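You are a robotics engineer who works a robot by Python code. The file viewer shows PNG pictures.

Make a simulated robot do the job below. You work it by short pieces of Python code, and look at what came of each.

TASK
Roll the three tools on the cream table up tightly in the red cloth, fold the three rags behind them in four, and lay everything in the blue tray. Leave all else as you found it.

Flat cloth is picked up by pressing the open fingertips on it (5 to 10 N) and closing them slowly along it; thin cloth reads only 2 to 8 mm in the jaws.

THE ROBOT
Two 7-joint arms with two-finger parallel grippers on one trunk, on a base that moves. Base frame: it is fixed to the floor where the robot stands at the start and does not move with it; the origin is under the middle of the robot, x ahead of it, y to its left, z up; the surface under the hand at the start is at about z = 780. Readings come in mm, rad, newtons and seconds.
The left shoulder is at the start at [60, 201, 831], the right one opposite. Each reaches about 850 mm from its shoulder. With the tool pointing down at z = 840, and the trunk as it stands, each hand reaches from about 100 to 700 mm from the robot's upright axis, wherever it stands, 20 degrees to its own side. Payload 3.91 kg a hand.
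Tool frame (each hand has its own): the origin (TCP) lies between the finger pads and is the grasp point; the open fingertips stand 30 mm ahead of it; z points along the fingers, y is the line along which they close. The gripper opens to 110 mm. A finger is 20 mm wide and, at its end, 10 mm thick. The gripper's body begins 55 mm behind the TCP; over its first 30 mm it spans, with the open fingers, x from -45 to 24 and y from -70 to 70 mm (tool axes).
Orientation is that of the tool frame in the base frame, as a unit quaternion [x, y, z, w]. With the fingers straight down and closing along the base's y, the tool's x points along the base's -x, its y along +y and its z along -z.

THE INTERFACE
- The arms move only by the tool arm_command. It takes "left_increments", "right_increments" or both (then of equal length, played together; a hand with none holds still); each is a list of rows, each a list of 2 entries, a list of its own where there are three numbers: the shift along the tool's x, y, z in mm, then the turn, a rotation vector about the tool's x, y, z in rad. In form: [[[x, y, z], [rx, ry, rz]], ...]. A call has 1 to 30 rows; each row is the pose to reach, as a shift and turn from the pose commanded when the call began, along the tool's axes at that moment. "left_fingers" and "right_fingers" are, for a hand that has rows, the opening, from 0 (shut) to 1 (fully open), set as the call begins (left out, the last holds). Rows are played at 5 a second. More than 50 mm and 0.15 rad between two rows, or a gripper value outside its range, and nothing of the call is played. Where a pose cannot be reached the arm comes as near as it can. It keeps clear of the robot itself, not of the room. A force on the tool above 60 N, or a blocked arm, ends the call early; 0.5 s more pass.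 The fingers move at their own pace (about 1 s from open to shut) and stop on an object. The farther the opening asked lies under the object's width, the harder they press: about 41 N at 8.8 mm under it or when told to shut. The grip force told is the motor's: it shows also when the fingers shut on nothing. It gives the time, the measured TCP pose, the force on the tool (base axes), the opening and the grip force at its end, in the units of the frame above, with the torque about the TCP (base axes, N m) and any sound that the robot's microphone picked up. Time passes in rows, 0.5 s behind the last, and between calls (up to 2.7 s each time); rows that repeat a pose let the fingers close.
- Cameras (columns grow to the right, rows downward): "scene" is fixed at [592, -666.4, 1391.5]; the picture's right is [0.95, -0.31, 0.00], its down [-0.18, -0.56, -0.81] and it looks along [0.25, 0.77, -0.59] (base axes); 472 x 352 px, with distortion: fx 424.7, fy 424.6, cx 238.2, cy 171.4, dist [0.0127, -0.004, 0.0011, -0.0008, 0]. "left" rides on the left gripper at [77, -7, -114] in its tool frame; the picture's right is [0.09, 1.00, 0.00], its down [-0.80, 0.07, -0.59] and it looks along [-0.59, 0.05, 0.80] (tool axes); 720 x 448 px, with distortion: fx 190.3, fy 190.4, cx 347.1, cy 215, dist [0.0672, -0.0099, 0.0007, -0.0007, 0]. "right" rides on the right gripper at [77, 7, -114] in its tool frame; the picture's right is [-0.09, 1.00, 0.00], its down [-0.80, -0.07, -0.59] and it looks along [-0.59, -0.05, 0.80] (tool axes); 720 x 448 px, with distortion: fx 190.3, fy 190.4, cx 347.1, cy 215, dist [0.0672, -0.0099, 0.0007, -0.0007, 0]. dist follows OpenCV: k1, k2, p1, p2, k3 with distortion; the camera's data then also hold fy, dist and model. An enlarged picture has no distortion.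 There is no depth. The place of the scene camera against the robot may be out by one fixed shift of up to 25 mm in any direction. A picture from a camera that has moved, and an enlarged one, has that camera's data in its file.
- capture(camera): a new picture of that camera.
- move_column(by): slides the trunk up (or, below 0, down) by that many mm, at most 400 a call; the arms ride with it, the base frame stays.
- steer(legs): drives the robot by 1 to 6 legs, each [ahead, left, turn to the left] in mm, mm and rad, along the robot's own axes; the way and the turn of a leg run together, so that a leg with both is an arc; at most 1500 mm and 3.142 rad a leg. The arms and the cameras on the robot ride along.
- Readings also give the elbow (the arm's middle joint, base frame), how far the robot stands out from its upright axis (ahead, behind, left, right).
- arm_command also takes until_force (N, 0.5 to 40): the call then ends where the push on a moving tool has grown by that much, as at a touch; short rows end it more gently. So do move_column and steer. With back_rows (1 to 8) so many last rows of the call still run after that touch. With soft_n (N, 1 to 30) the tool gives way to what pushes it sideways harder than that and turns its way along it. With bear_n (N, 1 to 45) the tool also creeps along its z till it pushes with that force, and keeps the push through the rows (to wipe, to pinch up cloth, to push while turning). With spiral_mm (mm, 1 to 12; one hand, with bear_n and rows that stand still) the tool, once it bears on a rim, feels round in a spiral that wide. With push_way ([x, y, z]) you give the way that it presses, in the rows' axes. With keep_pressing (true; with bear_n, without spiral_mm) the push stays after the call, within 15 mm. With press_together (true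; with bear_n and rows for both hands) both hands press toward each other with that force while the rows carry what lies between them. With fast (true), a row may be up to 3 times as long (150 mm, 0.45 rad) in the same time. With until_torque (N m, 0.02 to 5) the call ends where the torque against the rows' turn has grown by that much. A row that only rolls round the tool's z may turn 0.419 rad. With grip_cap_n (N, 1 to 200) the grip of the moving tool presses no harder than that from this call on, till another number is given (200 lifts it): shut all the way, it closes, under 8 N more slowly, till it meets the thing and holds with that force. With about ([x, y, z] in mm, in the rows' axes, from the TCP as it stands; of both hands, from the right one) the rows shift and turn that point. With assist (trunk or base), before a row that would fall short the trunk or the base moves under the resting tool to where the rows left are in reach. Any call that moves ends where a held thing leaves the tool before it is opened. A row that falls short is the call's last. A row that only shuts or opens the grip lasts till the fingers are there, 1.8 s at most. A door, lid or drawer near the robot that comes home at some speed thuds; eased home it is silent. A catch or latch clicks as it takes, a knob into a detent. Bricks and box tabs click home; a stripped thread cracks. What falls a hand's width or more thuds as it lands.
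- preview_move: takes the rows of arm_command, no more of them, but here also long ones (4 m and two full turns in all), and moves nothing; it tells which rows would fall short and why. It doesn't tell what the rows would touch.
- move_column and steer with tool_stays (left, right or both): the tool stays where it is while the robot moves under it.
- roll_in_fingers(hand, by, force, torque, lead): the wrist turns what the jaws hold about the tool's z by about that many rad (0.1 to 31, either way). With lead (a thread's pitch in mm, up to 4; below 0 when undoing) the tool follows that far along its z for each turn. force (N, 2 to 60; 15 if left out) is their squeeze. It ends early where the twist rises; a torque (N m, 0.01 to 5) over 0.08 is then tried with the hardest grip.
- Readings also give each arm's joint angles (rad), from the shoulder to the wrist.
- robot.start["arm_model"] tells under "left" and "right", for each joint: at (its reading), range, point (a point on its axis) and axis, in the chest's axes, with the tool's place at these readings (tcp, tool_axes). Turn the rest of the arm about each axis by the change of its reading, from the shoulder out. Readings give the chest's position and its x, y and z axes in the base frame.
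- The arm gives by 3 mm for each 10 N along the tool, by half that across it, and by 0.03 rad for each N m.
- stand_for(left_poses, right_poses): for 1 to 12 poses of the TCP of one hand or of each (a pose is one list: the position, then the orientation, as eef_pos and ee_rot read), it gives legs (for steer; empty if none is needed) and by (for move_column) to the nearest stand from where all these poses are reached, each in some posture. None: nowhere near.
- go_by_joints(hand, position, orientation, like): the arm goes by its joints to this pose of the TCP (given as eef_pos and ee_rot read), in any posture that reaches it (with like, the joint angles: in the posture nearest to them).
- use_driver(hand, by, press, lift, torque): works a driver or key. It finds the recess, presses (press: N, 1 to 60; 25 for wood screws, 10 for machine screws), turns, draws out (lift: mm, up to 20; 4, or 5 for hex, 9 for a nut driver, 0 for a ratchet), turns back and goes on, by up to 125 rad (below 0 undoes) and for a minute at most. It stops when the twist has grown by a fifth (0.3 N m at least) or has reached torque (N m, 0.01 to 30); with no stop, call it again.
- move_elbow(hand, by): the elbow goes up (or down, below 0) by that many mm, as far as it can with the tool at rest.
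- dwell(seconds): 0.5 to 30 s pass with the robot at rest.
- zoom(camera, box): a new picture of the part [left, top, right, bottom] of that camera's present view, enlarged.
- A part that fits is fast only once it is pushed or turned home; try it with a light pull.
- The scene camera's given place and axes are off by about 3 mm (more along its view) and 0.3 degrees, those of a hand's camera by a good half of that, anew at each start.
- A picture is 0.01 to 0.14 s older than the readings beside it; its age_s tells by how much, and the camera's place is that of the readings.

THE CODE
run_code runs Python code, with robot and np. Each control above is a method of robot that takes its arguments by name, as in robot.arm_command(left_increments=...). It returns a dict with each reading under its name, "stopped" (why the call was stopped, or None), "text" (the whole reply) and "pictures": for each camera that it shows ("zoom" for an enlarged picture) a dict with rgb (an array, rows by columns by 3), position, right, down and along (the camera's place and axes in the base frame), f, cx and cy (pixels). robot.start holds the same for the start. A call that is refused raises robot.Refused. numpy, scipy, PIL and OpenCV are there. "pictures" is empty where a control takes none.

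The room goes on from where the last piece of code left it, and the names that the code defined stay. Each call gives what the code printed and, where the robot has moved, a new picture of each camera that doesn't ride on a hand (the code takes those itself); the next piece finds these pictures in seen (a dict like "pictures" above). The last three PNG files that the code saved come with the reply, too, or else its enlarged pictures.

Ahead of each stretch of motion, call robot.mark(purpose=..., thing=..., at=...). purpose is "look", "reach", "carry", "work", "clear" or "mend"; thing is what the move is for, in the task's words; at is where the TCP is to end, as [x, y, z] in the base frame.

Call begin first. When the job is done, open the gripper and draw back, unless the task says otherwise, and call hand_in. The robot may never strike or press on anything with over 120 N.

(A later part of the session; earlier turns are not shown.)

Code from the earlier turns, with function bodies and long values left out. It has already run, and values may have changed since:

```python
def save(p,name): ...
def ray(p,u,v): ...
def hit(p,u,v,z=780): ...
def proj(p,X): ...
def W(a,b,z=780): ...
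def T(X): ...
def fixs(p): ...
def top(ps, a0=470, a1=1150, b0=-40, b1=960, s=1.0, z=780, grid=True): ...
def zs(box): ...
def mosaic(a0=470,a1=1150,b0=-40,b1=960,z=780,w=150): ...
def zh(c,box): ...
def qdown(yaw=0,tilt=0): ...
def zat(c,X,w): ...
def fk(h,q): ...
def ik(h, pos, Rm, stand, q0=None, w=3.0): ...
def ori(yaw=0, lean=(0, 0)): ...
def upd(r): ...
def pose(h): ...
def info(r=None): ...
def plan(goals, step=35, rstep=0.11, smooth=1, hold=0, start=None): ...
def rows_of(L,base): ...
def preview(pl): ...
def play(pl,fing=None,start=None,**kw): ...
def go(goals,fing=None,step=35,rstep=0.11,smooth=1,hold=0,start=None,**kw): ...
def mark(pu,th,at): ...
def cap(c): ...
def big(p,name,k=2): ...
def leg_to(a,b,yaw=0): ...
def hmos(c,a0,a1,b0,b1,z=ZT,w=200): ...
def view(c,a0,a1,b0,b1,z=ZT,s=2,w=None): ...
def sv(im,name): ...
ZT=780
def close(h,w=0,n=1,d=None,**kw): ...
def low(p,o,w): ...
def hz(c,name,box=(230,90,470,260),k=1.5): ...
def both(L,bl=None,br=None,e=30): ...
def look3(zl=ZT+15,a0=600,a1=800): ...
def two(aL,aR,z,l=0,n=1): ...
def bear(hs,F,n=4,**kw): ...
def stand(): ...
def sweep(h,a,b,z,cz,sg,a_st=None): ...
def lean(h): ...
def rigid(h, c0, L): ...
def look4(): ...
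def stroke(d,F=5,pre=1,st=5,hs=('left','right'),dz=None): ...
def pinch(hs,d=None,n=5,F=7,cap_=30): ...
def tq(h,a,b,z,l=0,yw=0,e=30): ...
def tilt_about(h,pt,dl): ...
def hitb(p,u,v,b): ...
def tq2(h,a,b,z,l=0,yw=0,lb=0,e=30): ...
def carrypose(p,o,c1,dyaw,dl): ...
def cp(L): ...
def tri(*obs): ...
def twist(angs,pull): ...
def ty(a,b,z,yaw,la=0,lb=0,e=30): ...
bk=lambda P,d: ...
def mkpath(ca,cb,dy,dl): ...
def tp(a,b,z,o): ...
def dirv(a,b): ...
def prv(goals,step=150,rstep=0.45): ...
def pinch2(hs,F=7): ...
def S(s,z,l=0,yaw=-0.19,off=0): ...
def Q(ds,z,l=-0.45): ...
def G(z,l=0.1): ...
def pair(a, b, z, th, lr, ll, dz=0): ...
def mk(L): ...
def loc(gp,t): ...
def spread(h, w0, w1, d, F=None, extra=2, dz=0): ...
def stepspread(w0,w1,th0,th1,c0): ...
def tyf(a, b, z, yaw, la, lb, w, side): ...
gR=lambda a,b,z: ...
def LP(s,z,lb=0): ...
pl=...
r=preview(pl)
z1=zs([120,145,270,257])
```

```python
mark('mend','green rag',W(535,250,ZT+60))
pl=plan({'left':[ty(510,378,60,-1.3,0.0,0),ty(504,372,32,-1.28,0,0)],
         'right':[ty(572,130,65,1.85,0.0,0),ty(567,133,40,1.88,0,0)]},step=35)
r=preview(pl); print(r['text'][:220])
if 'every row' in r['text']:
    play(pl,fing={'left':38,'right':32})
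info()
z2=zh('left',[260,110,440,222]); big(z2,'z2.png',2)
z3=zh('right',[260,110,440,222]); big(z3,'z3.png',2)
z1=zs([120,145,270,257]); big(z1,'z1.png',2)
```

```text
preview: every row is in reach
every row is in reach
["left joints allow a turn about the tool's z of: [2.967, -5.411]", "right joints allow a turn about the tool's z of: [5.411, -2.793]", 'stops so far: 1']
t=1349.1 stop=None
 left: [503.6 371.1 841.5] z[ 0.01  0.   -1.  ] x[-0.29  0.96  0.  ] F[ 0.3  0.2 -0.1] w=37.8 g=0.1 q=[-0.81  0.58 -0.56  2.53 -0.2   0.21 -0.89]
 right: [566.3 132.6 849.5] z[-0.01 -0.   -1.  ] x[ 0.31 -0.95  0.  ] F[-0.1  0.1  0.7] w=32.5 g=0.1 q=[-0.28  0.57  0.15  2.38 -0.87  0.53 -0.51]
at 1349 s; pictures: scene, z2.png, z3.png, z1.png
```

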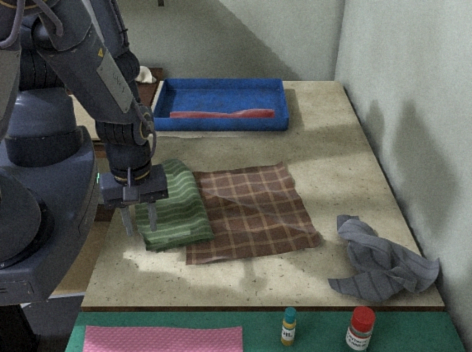

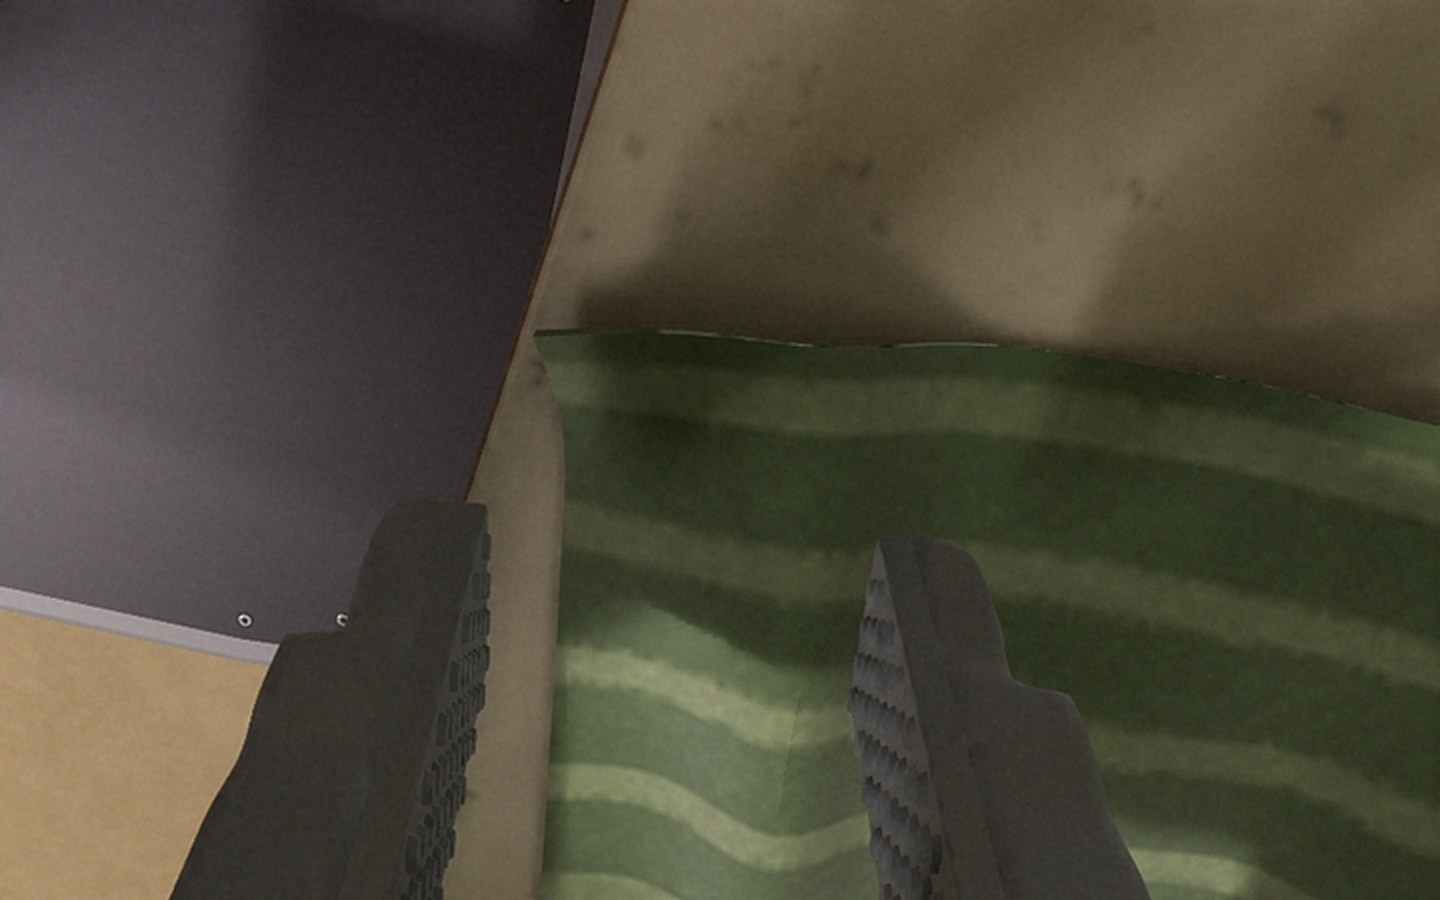

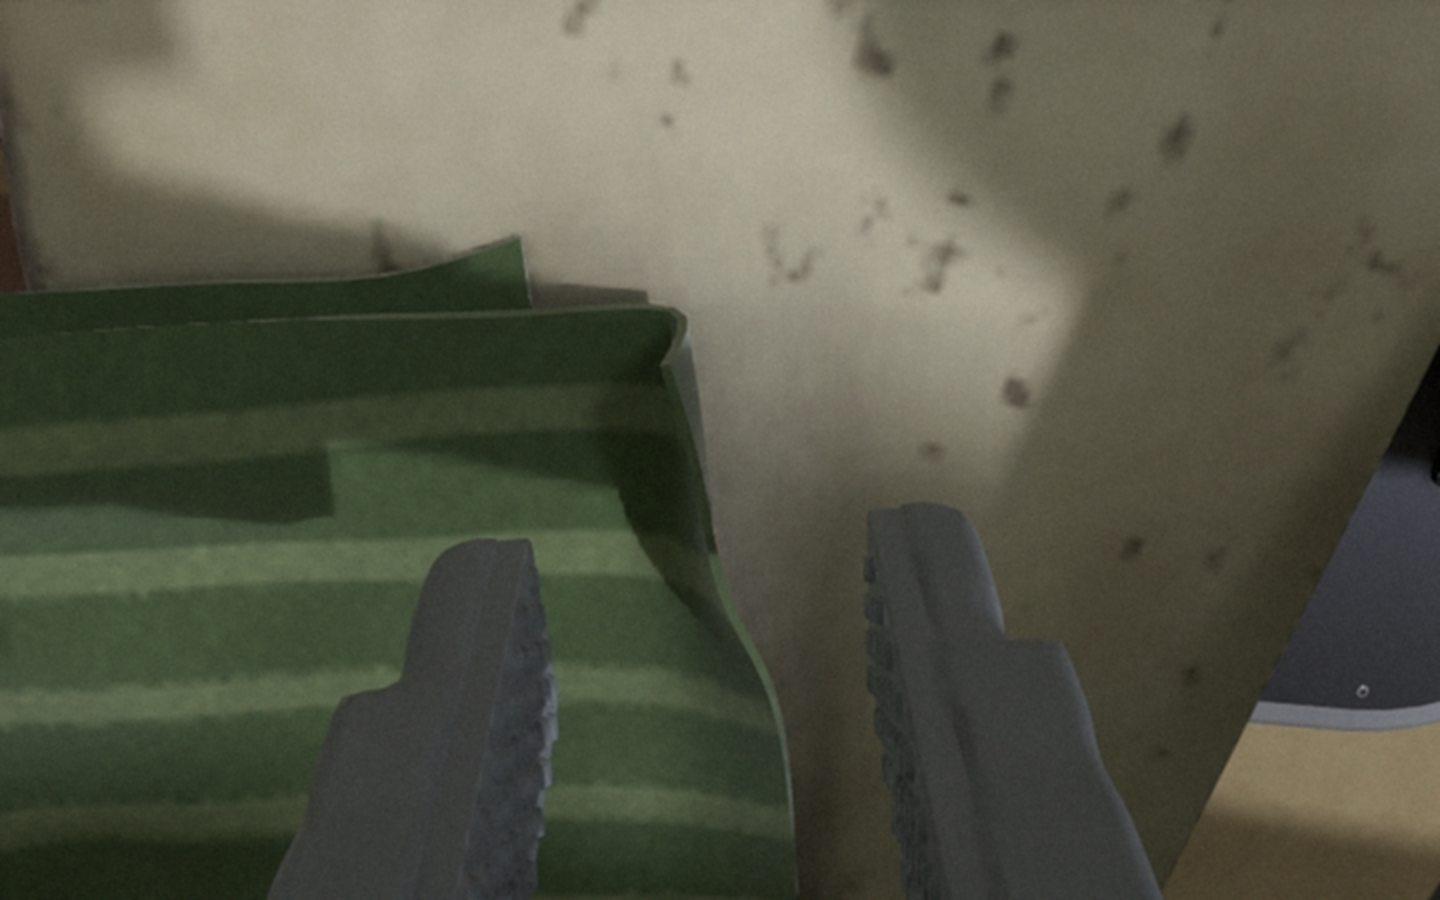

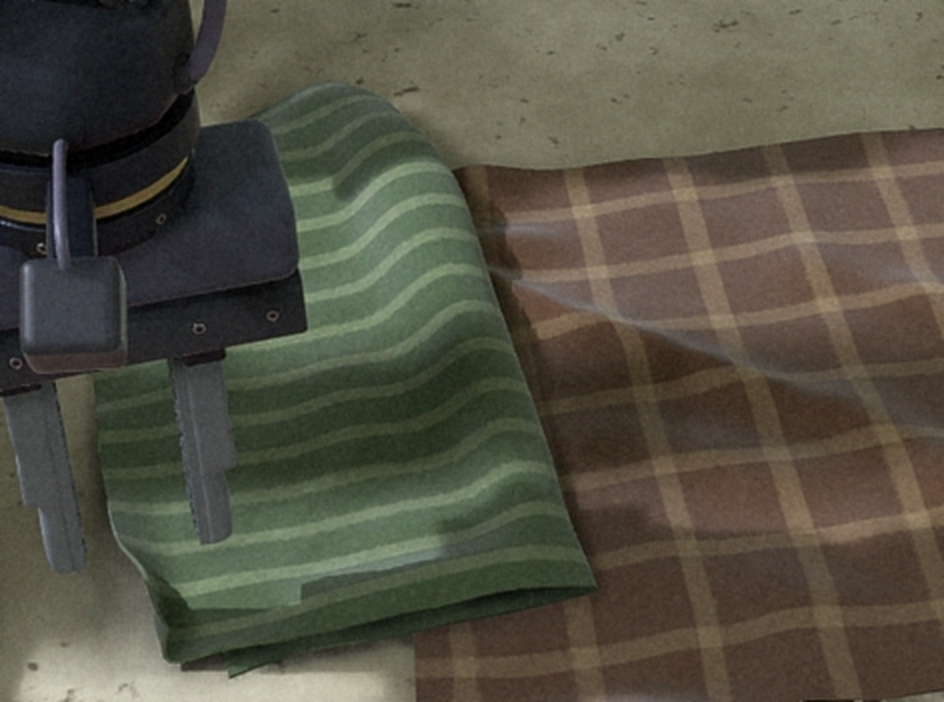

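```python
go({'left':[ty(503,371,5,-1.28,0,0)+(3,)],'right':[ty(567,131,6,1.88,0,0)+(3,)]})
pinch2(['left','right'],F=4)
info()
z2=zh('left',[260,110,440,222]); big(z2,'z2.png',2)
z3=zh('right',[260,110,440,222]); big(z3,'z3.png',2)
```

```text
["left joints allow a turn about the tool's z of: [3.142, -5.411]", "right joints allow a turn about the tool's z of: [5.585, -2.793]", 'stops so far: 1']
t=1356.8 stop=None
 left: [503.5 371.1 811.8] z[ 0.  0. -1.] x[-0.29  0.96  0.  ] F[ 0.4 -0.1  0.5] w=2.5 g=25.5 q=[-0.72  0.72 -0.5   2.53 -0.2   0.06 -0.89]
 right: [567.1 131.3 812.2] z[ 0. -0. -1.] x[ 0.3  -0.95  0.  ] F[-1.2 -0.2  8. ] w=1.9 g=25.0 q=[-0.37  0.7  -0.01  2.38 -1.08  0.37 -0.33]
at 1357 s; pictures: scene, z2.png, z3.png
```

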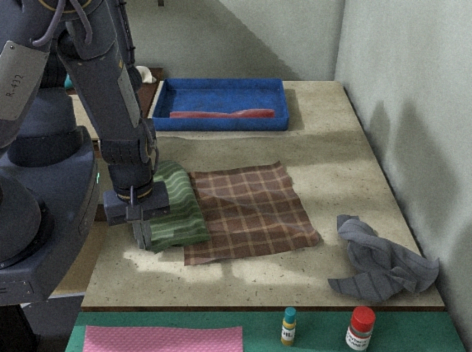

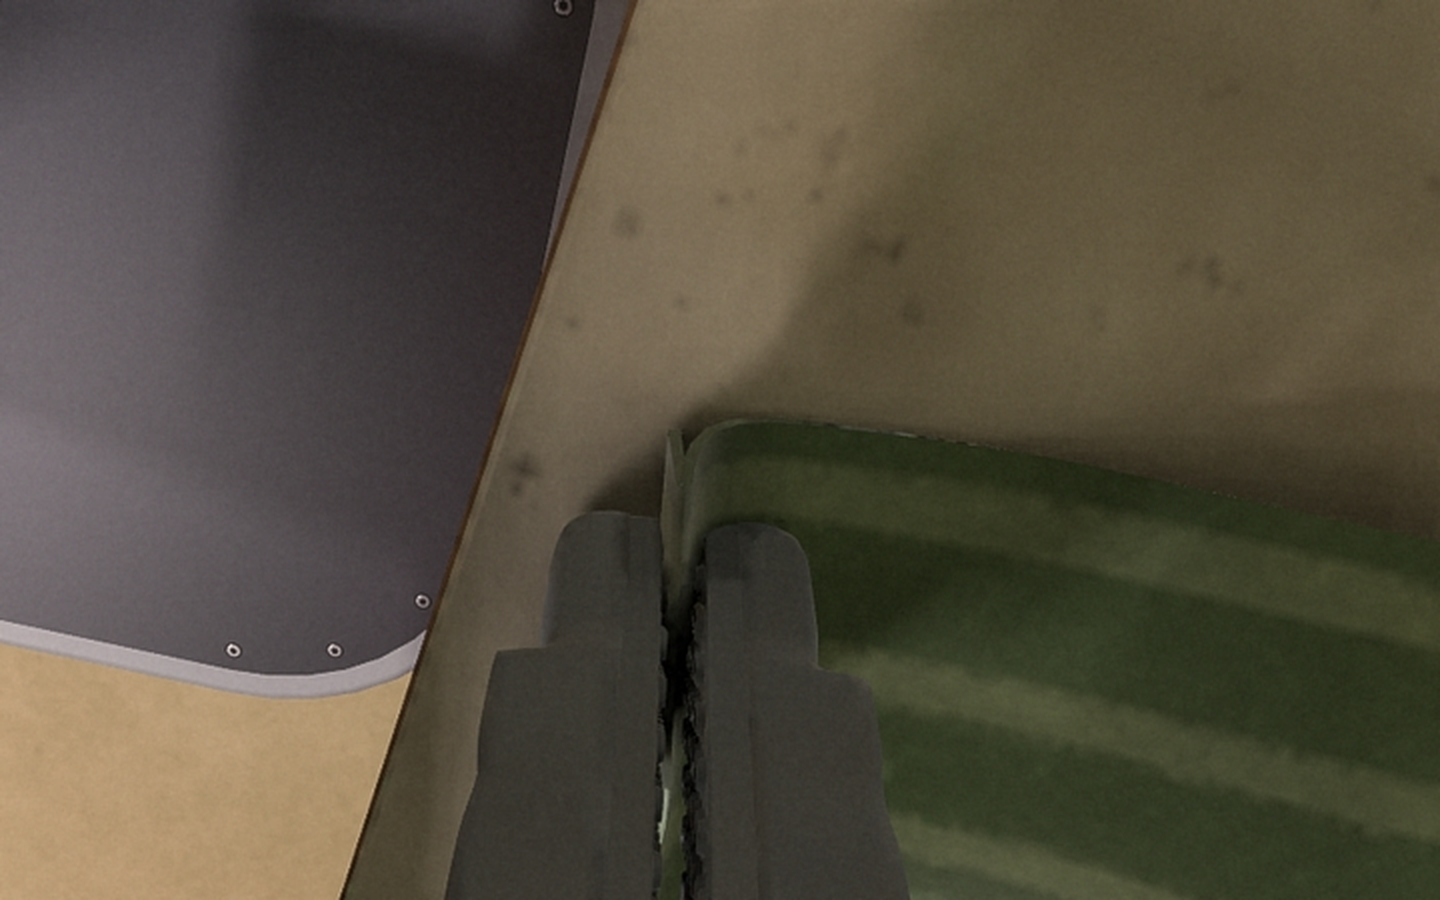

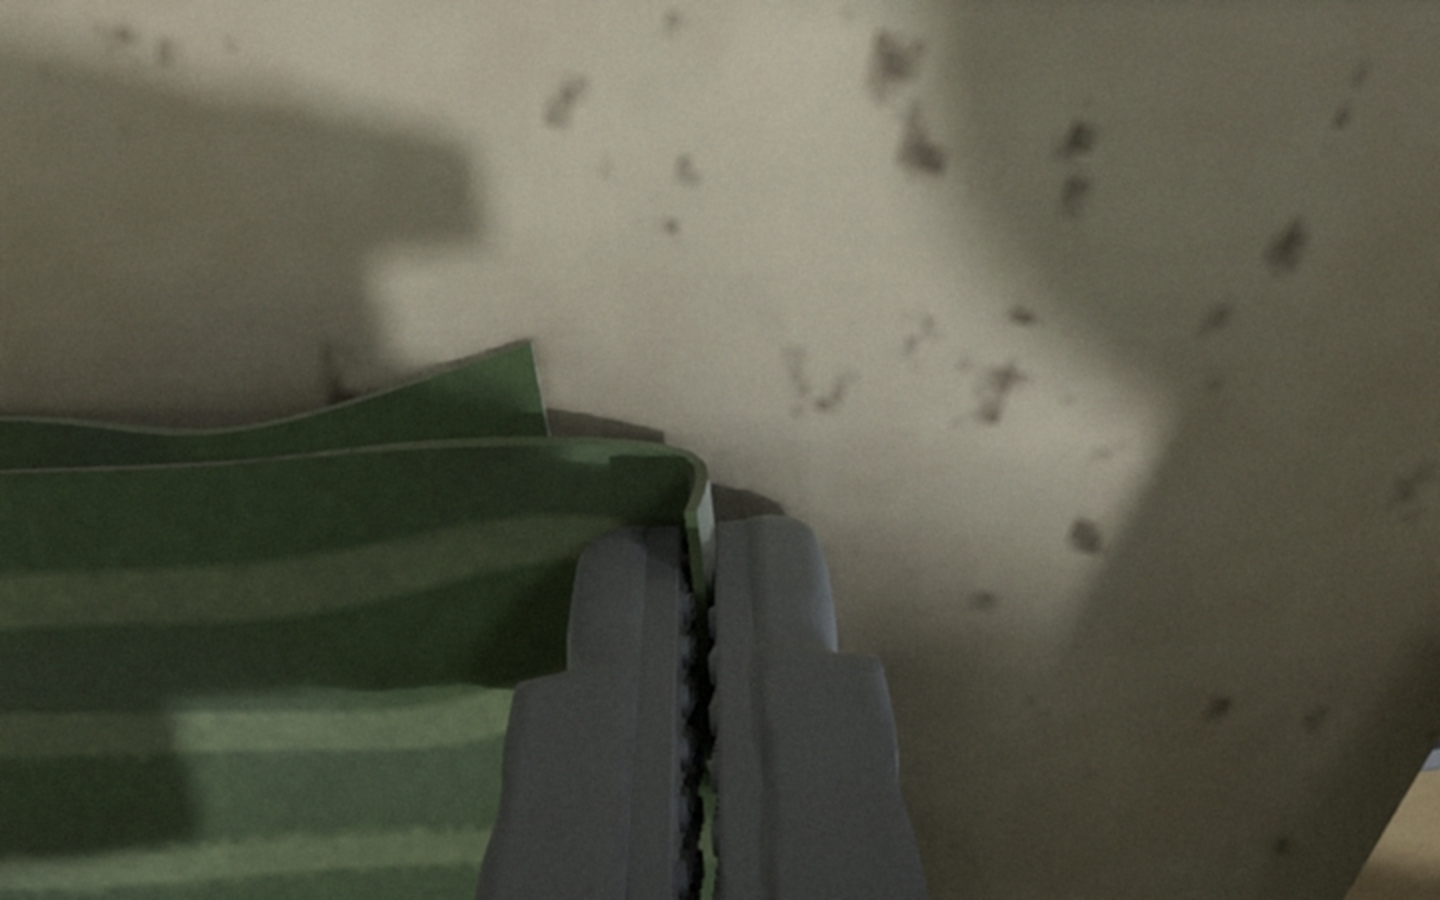

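```python
mark('work','green rag',W(630,275,ZT+135))
pl=plan({'left':[ty(510,373,35,-1.28,0,0)+(2,),ty(555,386,90,-1.3,0.1,0),ty(615,400,112,-1.32,0.15,0)],
         'right':[ty(574,133,35,1.88,0,0)+(2,),ty(619,144,90,1.86,0.15,0),ty(677,156,112,1.84,0.25,0)]},step=28)
r=preview(pl); print(r['text'][:220])
if 'every row' in r['text']:
    play(pl)
info()
sv(view('scene',480,940,60,500,z=ZT+5,s=2.1),'top.png')
sv(view('left',480,760,200,480,z=ZT+5,s=2.5),'lt.png')
sv(view('right',480,760,60,340,z=ZT+5,s=2.5),'rt.png')
```

```text
preview: every row is in reach
every row is in reach
["left joints allow a turn about the tool's z of: [2.269, -5.411]", "right joints allow a turn about the tool's z of: [5.411, -2.618]", 'stops so far: 1']
t=1359.7 stop=None
 left: [611.2 400.8 920. ] z[ 0.15 -0.   -0.99] x[-0.25  0.97 -0.04] F[ 0.1  0.3 -0.2] w=2.5 g=25.0 q=[-0.78  0.36 -0.61  2.24 -0.3   0.54 -1.01]
 right: [669.7 156.3 920. ] z[ 0.25 -0.   -0.97] x[ 0.26 -0.96  0.07] F[0.4 0.4 0.5] w=1.9 g=24.5 q=[-0.33  0.46  0.15  2.15 -0.89  0.68 -0.56]
at 1360 s; pictures: scene, top.png, lt.png, rt.png
```

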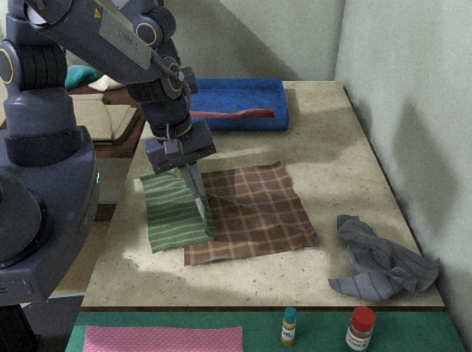

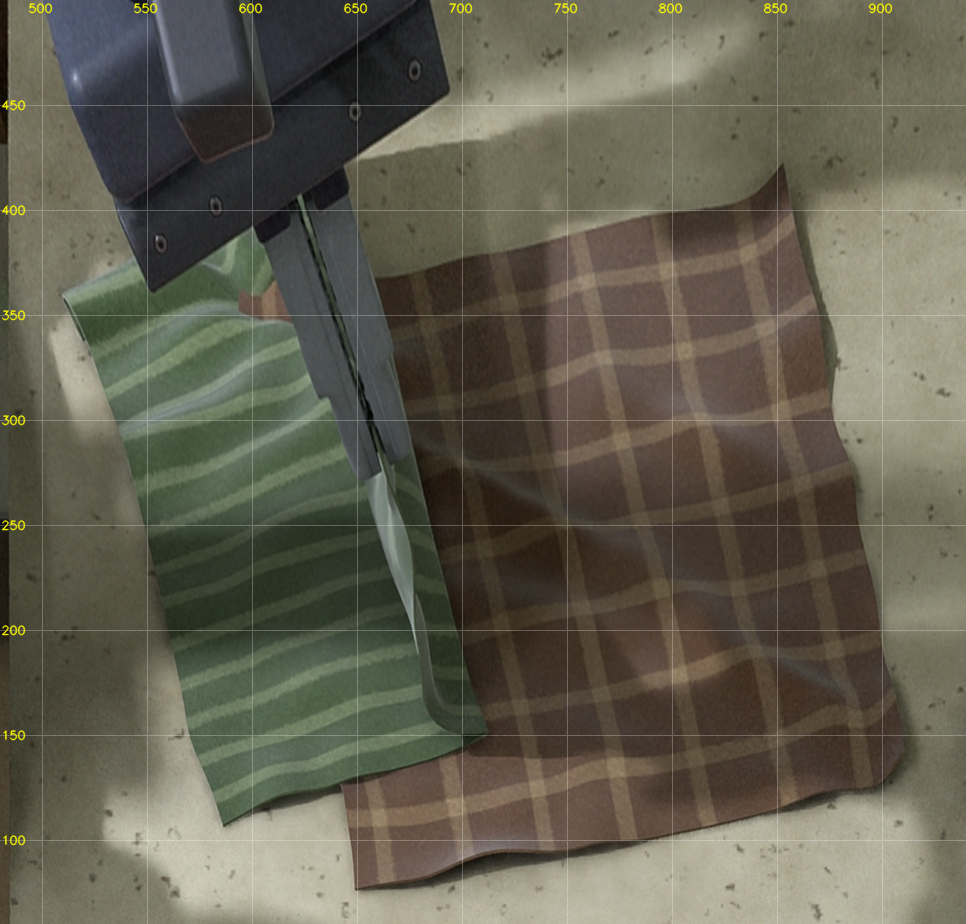

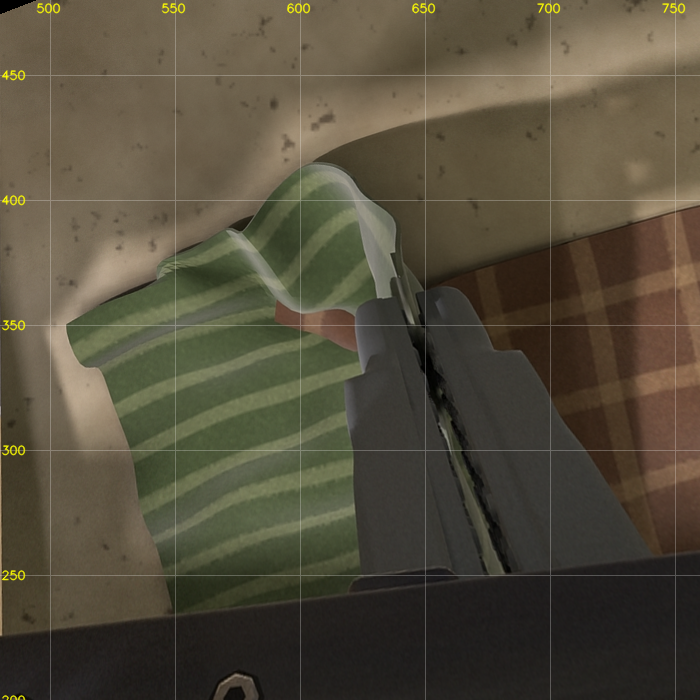

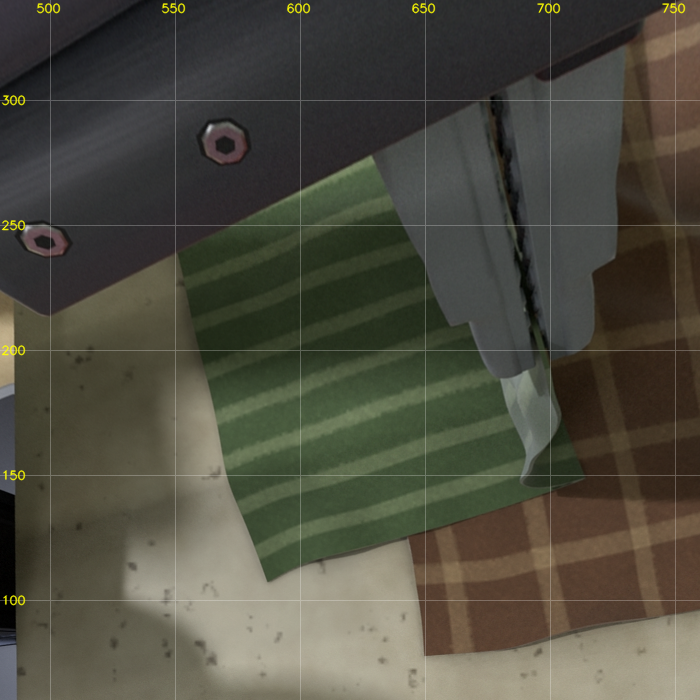

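```python
mark('work','green rag',W(560,255,ZT+45))
pl=plan({'left':[ty(565,384,70,-1.3,0.22,0),ty(536,374,24,-1.28,0.22,0)],
         'right':[ty(630,146,70,1.86,0.38,0),ty(600,137,18,1.88,0.48,0)]},step=22)
r=preview(pl); print(r['text'][:220])
if 'every row' in r['text']:
    play(pl)
info()
z1=zs([120,145,270,257]); big(z1,'z1.png',2)
sv(view('left',480,760,200,480,z=ZT+5,s=2.5),'lt.png')
sv(view('right',480,760,60,340,z=ZT+5,s=2.5),'rt.png')
```

```text
preview: every row is in reach
every row is in reach
["left joints allow a turn about the tool's z of: [3.316, -5.411]", "right joints allow a turn about the tool's z of: [2.793, -4.712]", 'stops so far: 1']
t=1362.2 stop=None
 left: [529.3 374.4 833.7] z[ 0.22 -0.01 -0.98] x[-0.27  0.96 -0.07] F[0.1 0.3 0. ] w=2.5 g=24.6 q=[-0.9   0.68 -0.69  2.59 -0.35 -0.12 -0.74]
 right: [585.8 137.1 825.1] z[ 0.46  0.01 -0.89] x[ 0.27 -0.95  0.13] F[0.9 0.6 0.5] w=1.9 g=24.8 q=[-0.54  0.79  0.02  2.56 -2.16  0.73  0.94]
at 1362 s; pictures: scene, z1.png, lt.png, rt.png
```

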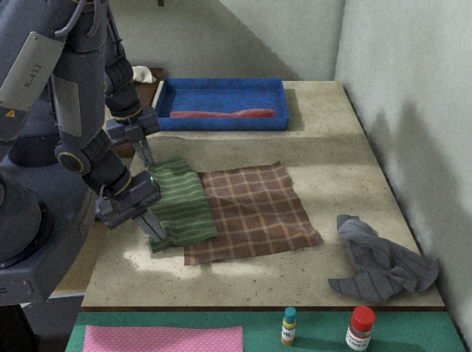

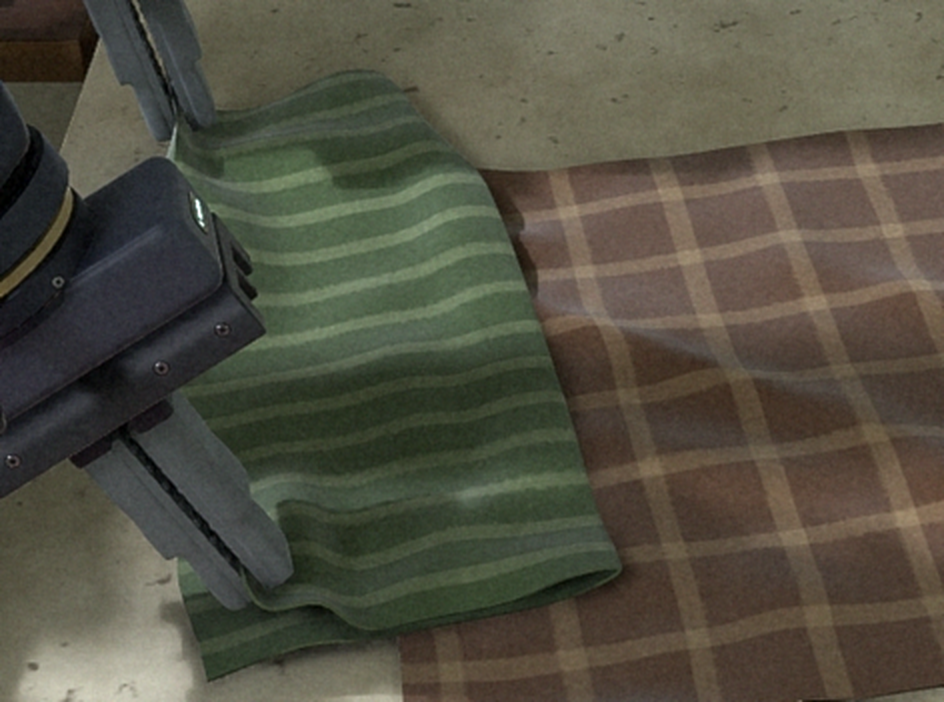

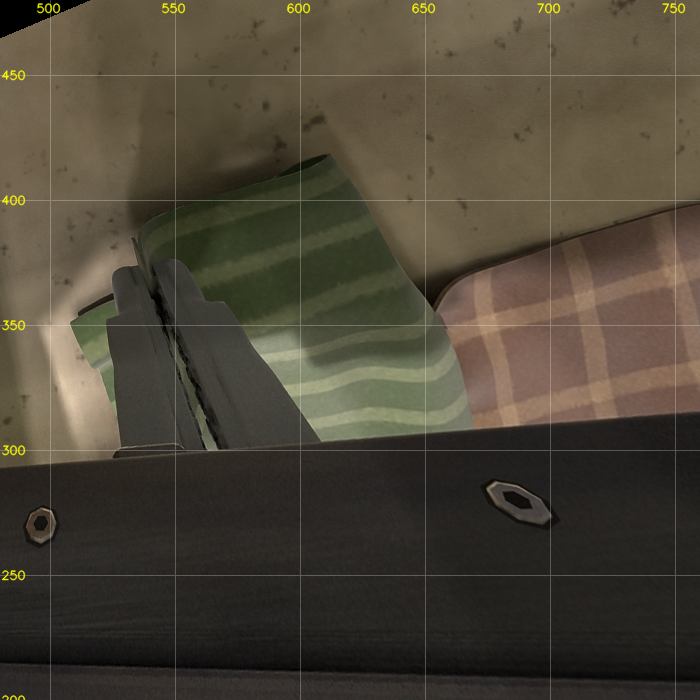

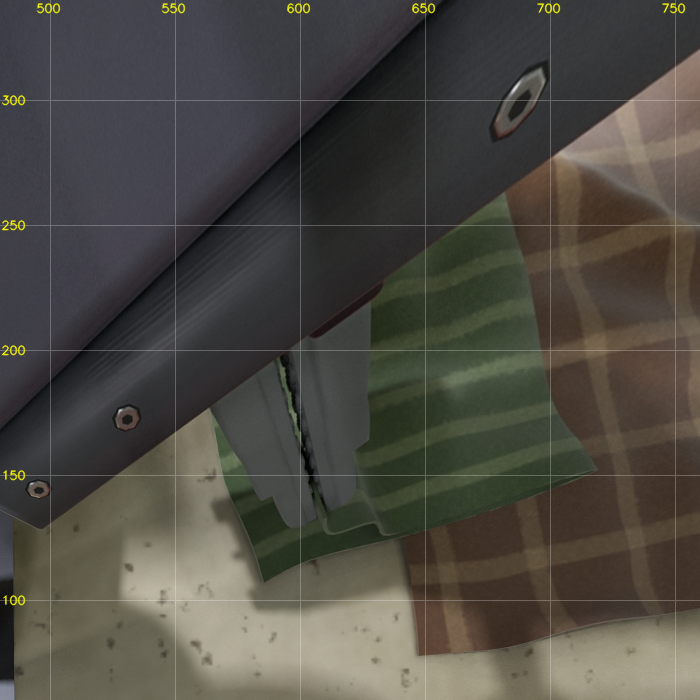

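```python
mark('clear','green rag',W(560,250,ZT+120))
go({'left':[ty(536,369,18,-1.28,0.22,0)+(2,)],'right':[ty(597,132,15,1.88,0.48,0)+(2,)]})
pl=plan({'left':[ty(536,369,18,-1.28,0.22,0)+(2,),ty(513,362,19,-1.28,0.1,0)+(3,),ty(511,364,60,-1.28,0.05,0)+(2,),ty(570,380,110,-1.0,0.05,0)],
         'right':[ty(597,132,15,1.88,0.48,0)+(2,),ty(570,124,13,1.88,0.35,0)+(3,),ty(566,120,60,1.88,0.25,0)+(2,),ty(640,110,110,1.7,0.1,0)]},step=35)
r=preview(pl); print(r['text'][:220])
if 'every row' in r['text']:
    play(pl,fing={'left':22,'right':22})
info()
z1=zs([120,145,270,257]); big(z1,'z1.png',2)
sv(view('left',480,760,200,480,z=ZT+5,s=2.5),'lt.png')
sv(view('right',480,760,60,340,z=ZT+5,s=2.5),'rt.png')
```

```text
["left joints allow a turn about the tool's z of: [3.316, -5.411]", "right joints allow a turn about the tool's z of: [1.571, -4.014]", 'stops so far: 1']
preview: every row is in reach
every row is in reach
["left joints allow a turn about the tool's z of: [2.618, -5.061]", "right joints allow a turn about the tool's z of: [5.411, -2.443]", 'stops so far: 1']
t=1367.4 stop=None
 left: [568.5 380.8 920.2] z[ 0.05 -0.   -1.  ] x[-0.54  0.84 -0.03] F[ 0.2  0.2 -0.3] w=21.6 g=0.0 q=[-0.93  0.34 -0.69  2.31 -0.23  0.62 -0.66]
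 right: [636.8 109.7 919.8] z[ 0.1 -0.  -1. ] x[ 0.13 -0.99  0.01] F[-0.   0.1  0.6] w=21.8 g=0.1 q=[-0.27  0.35  0.08  2.22 -0.64  0.71 -0.74]
at 1367 s; pictures: scene, z1.png, lt.png, rt.png
```

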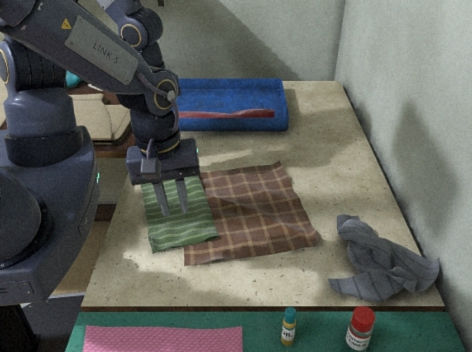

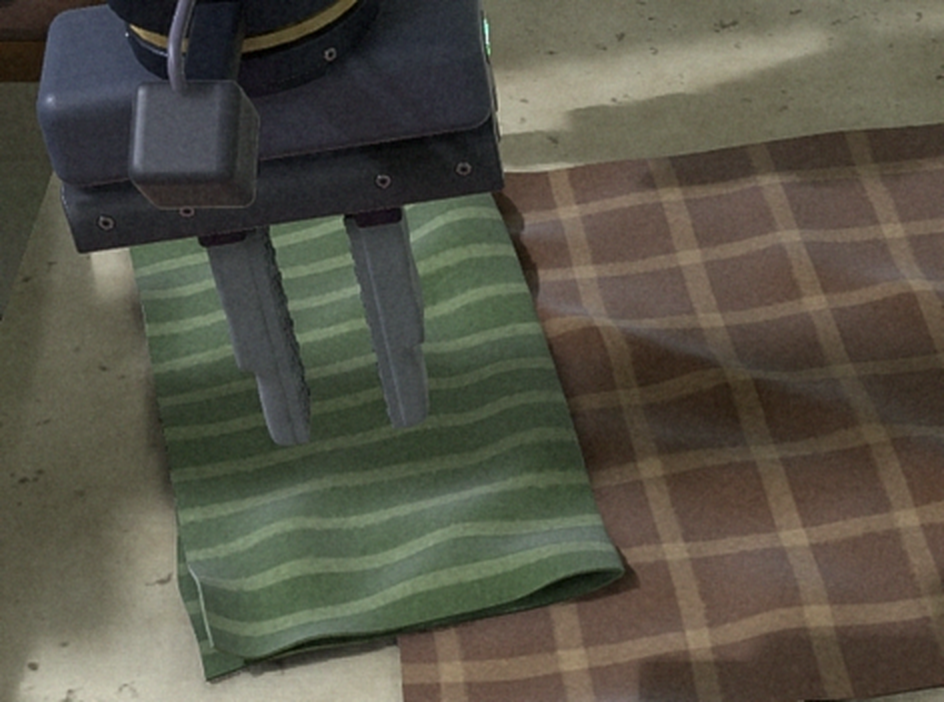

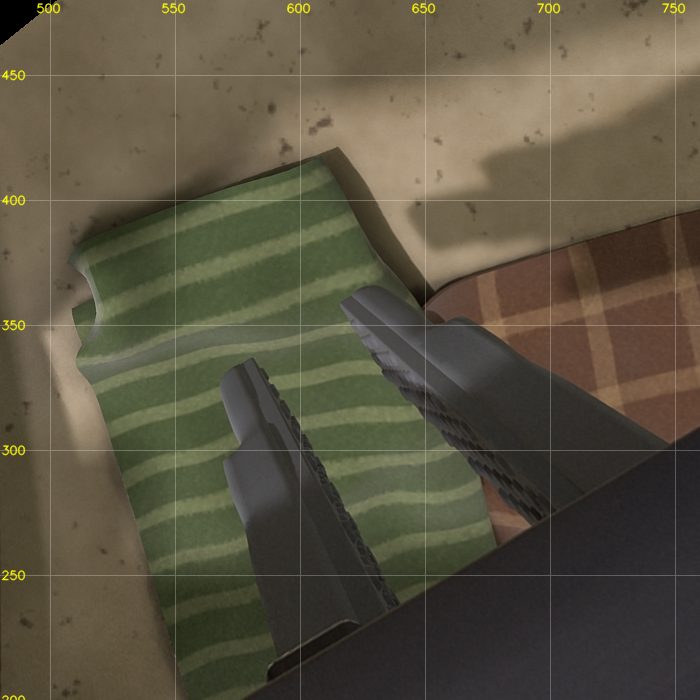

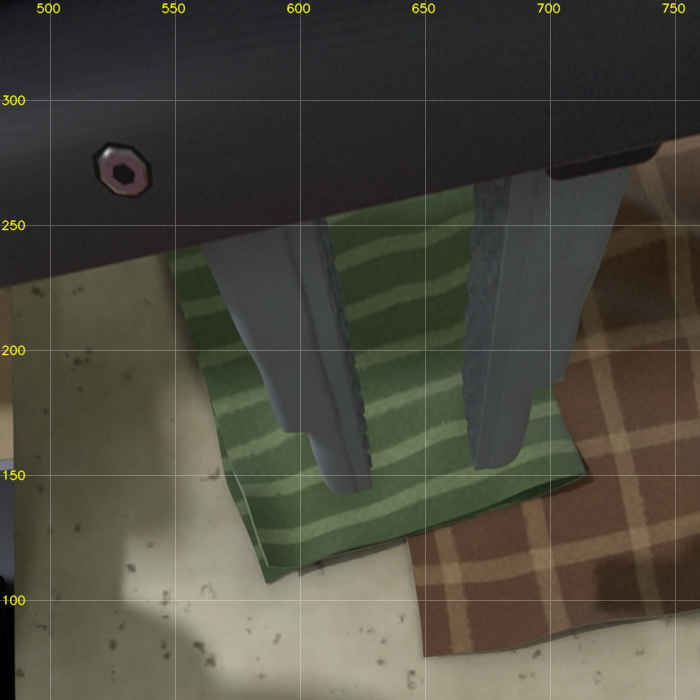

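```python
mark('reach','green rag',W(622,137,ZT+33))
pl=plan({'left':[ty(600,230,95,-0.3,0.05,0.05),ty(622,139,45,0.3,0.0,0.06),ty(622,138,28,0.31,0,0.06)],
         'right':[ty(800,130,110,1.75,0.08,0),ty(880,150,75,1.78,0.05,0),ty(885,152,65,1.78,0.05,0)]},step=40,rstep=0.13)
r=preview(pl); print(r['text'][:220])
if 'every row' in r['text']:
    play(pl,fing={'left':46,'right':46})
info()
sv(view('left',560,720,70,230,z=ZT+4,s=5),'lt.png')
```

```text
preview: every row is in reach
every row is in reach
["left joints allow a turn about the tool's z of: [4.887, -2.618]", "right joints allow a turn about the tool's z of: [3.142, -1.92]", 'stops so far: 1']
t=1371.3 stop=None
 left: [621.5 136.5 837.3] z[-0.    0.07 -1.  ] x[-0.95 -0.31 -0.02] F[-0.3  0.1 -0.2] w=45.6 g=0.1 q=[-1.29  1.14 -0.63  1.73  0.44  0.77  0.7 ]
 right: [884.  150.7 875.2] z[ 0.05 -0.   -1.  ] x[ 0.2  -0.98  0.01] F[-0.  -0.2  0.6] w=46.0 g=0.0 q=[-0.1   0.98  0.12  1.21 -0.55  1.04 -1.19]
at 1371 s; pictures: scene, lt.png
```

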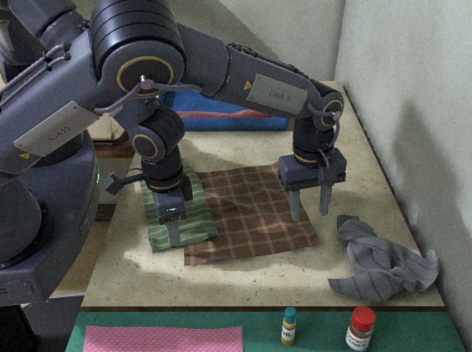

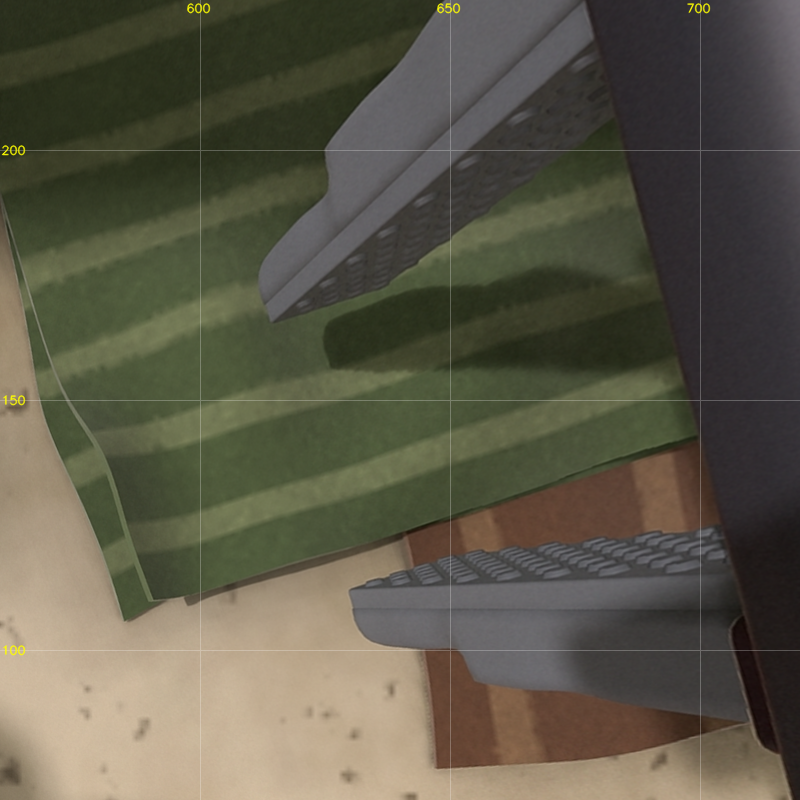

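```python
go({'left':[ty(619,135,6,0.31,0,0.06)+(3,)]})
pinch2(['left'])
info()
z2=zh('left',[260,90,440,202]); big(z2,'z2.png',2)
z1=zs([140,205,230,272]); big(z1,'z1.png',2)
```

```text
["left joints allow a turn about the tool's z of: [4.887, -2.618]", 'stops so far: 1']
t=1378.2 stop=None
 left: [619.9 132.9 811.8] z[-0.    0.06 -1.  ] x[-0.95 -0.3  -0.02] F[ 1.  -0.3  7.2] w=3.4 g=25.6 q=[-1.26  1.19 -0.59  1.73  0.46  0.7   0.7 ]
 right: [883.9 150.7 875.3] z[ 0.05 -0.   -1.  ] x[ 0.2  -0.98  0.01] F[0.2 0.1 0.5] w=46.0 g=0.1 q=[-0.1   0.98  0.12  1.21 -0.55  1.04 -1.19]
at 1378 s; pictures: scene, z2.png, z1.png
```

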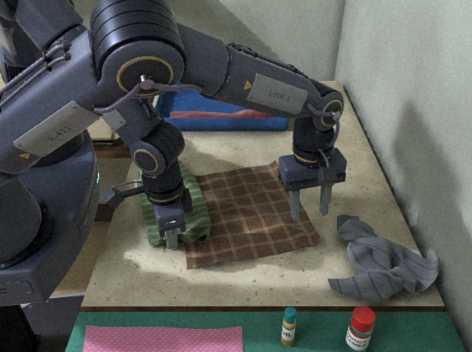

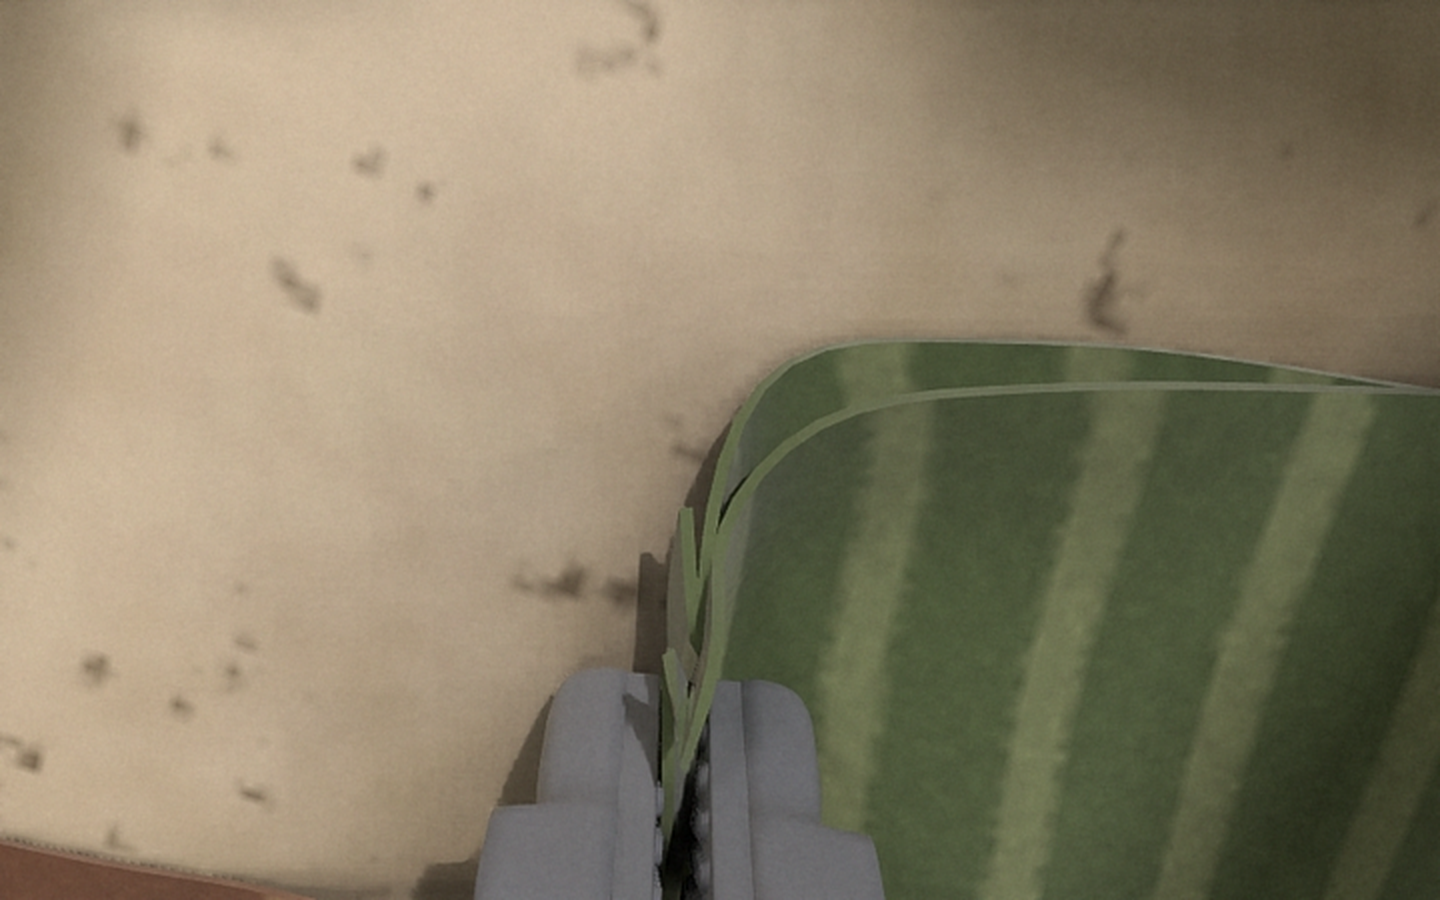

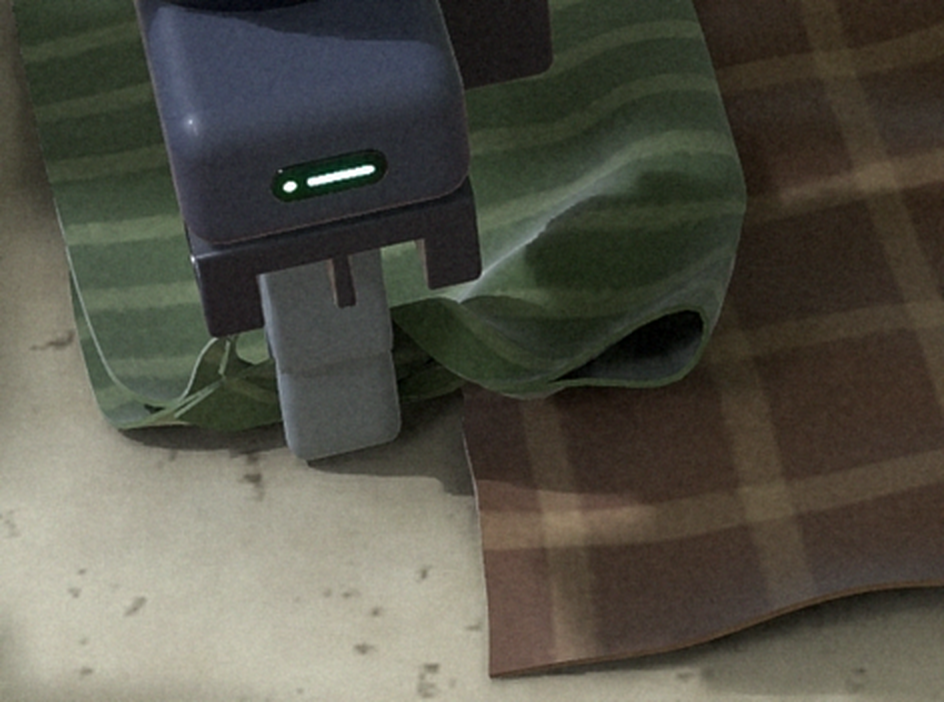

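```python
mark('work','green rag',W(588,245,ZT+135))
pl=plan({'left':[ty(619,138,28,0.31,0,0.0)+(2,),ty(607,180,80,0.31,0.04,-0.15),ty(590,240,108,0.32,0.1,-0.35)]},step=25)
r=preview(pl); print(r['text'][:220])
if 'every row' in r['text']:
    play(pl)
info()
pl_=cap('left'); big(pl_,'l.png',2)
z1=zs([115,135,265,247]); big(z1,'z1.png',2)
sv(view('left',470,760,150,460,z=ZT+5,s=2.5),'lt.png')
```

```text
preview: every row is in reach
every row is in reach
["left joints allow a turn about the tool's z of: [4.712, -3.491]", 'stops so far: 1']
t=1380.6 stop=None
 left: [585.9 251.6 913.4] z[ 0.1  -0.34 -0.93] x[-0.95 -0.32  0.01] F[-0.2 -0.1 -0.4] w=3.1 g=25.0 q=[-0.92  0.49 -0.49  2.26  0.52  0.43  0.21]
 right: [884.  151.2 875.4] z[ 0.05 -0.   -1.  ] x[ 0.2  -0.98  0.01] F[ 0.  -0.1  0.6] w=46.0 g=0.0 q=[-0.1   0.98  0.12  1.21 -0.55  1.04 -1.19]
at 1381 s; pictures: scene, l.png, z1.png, lt.png
```

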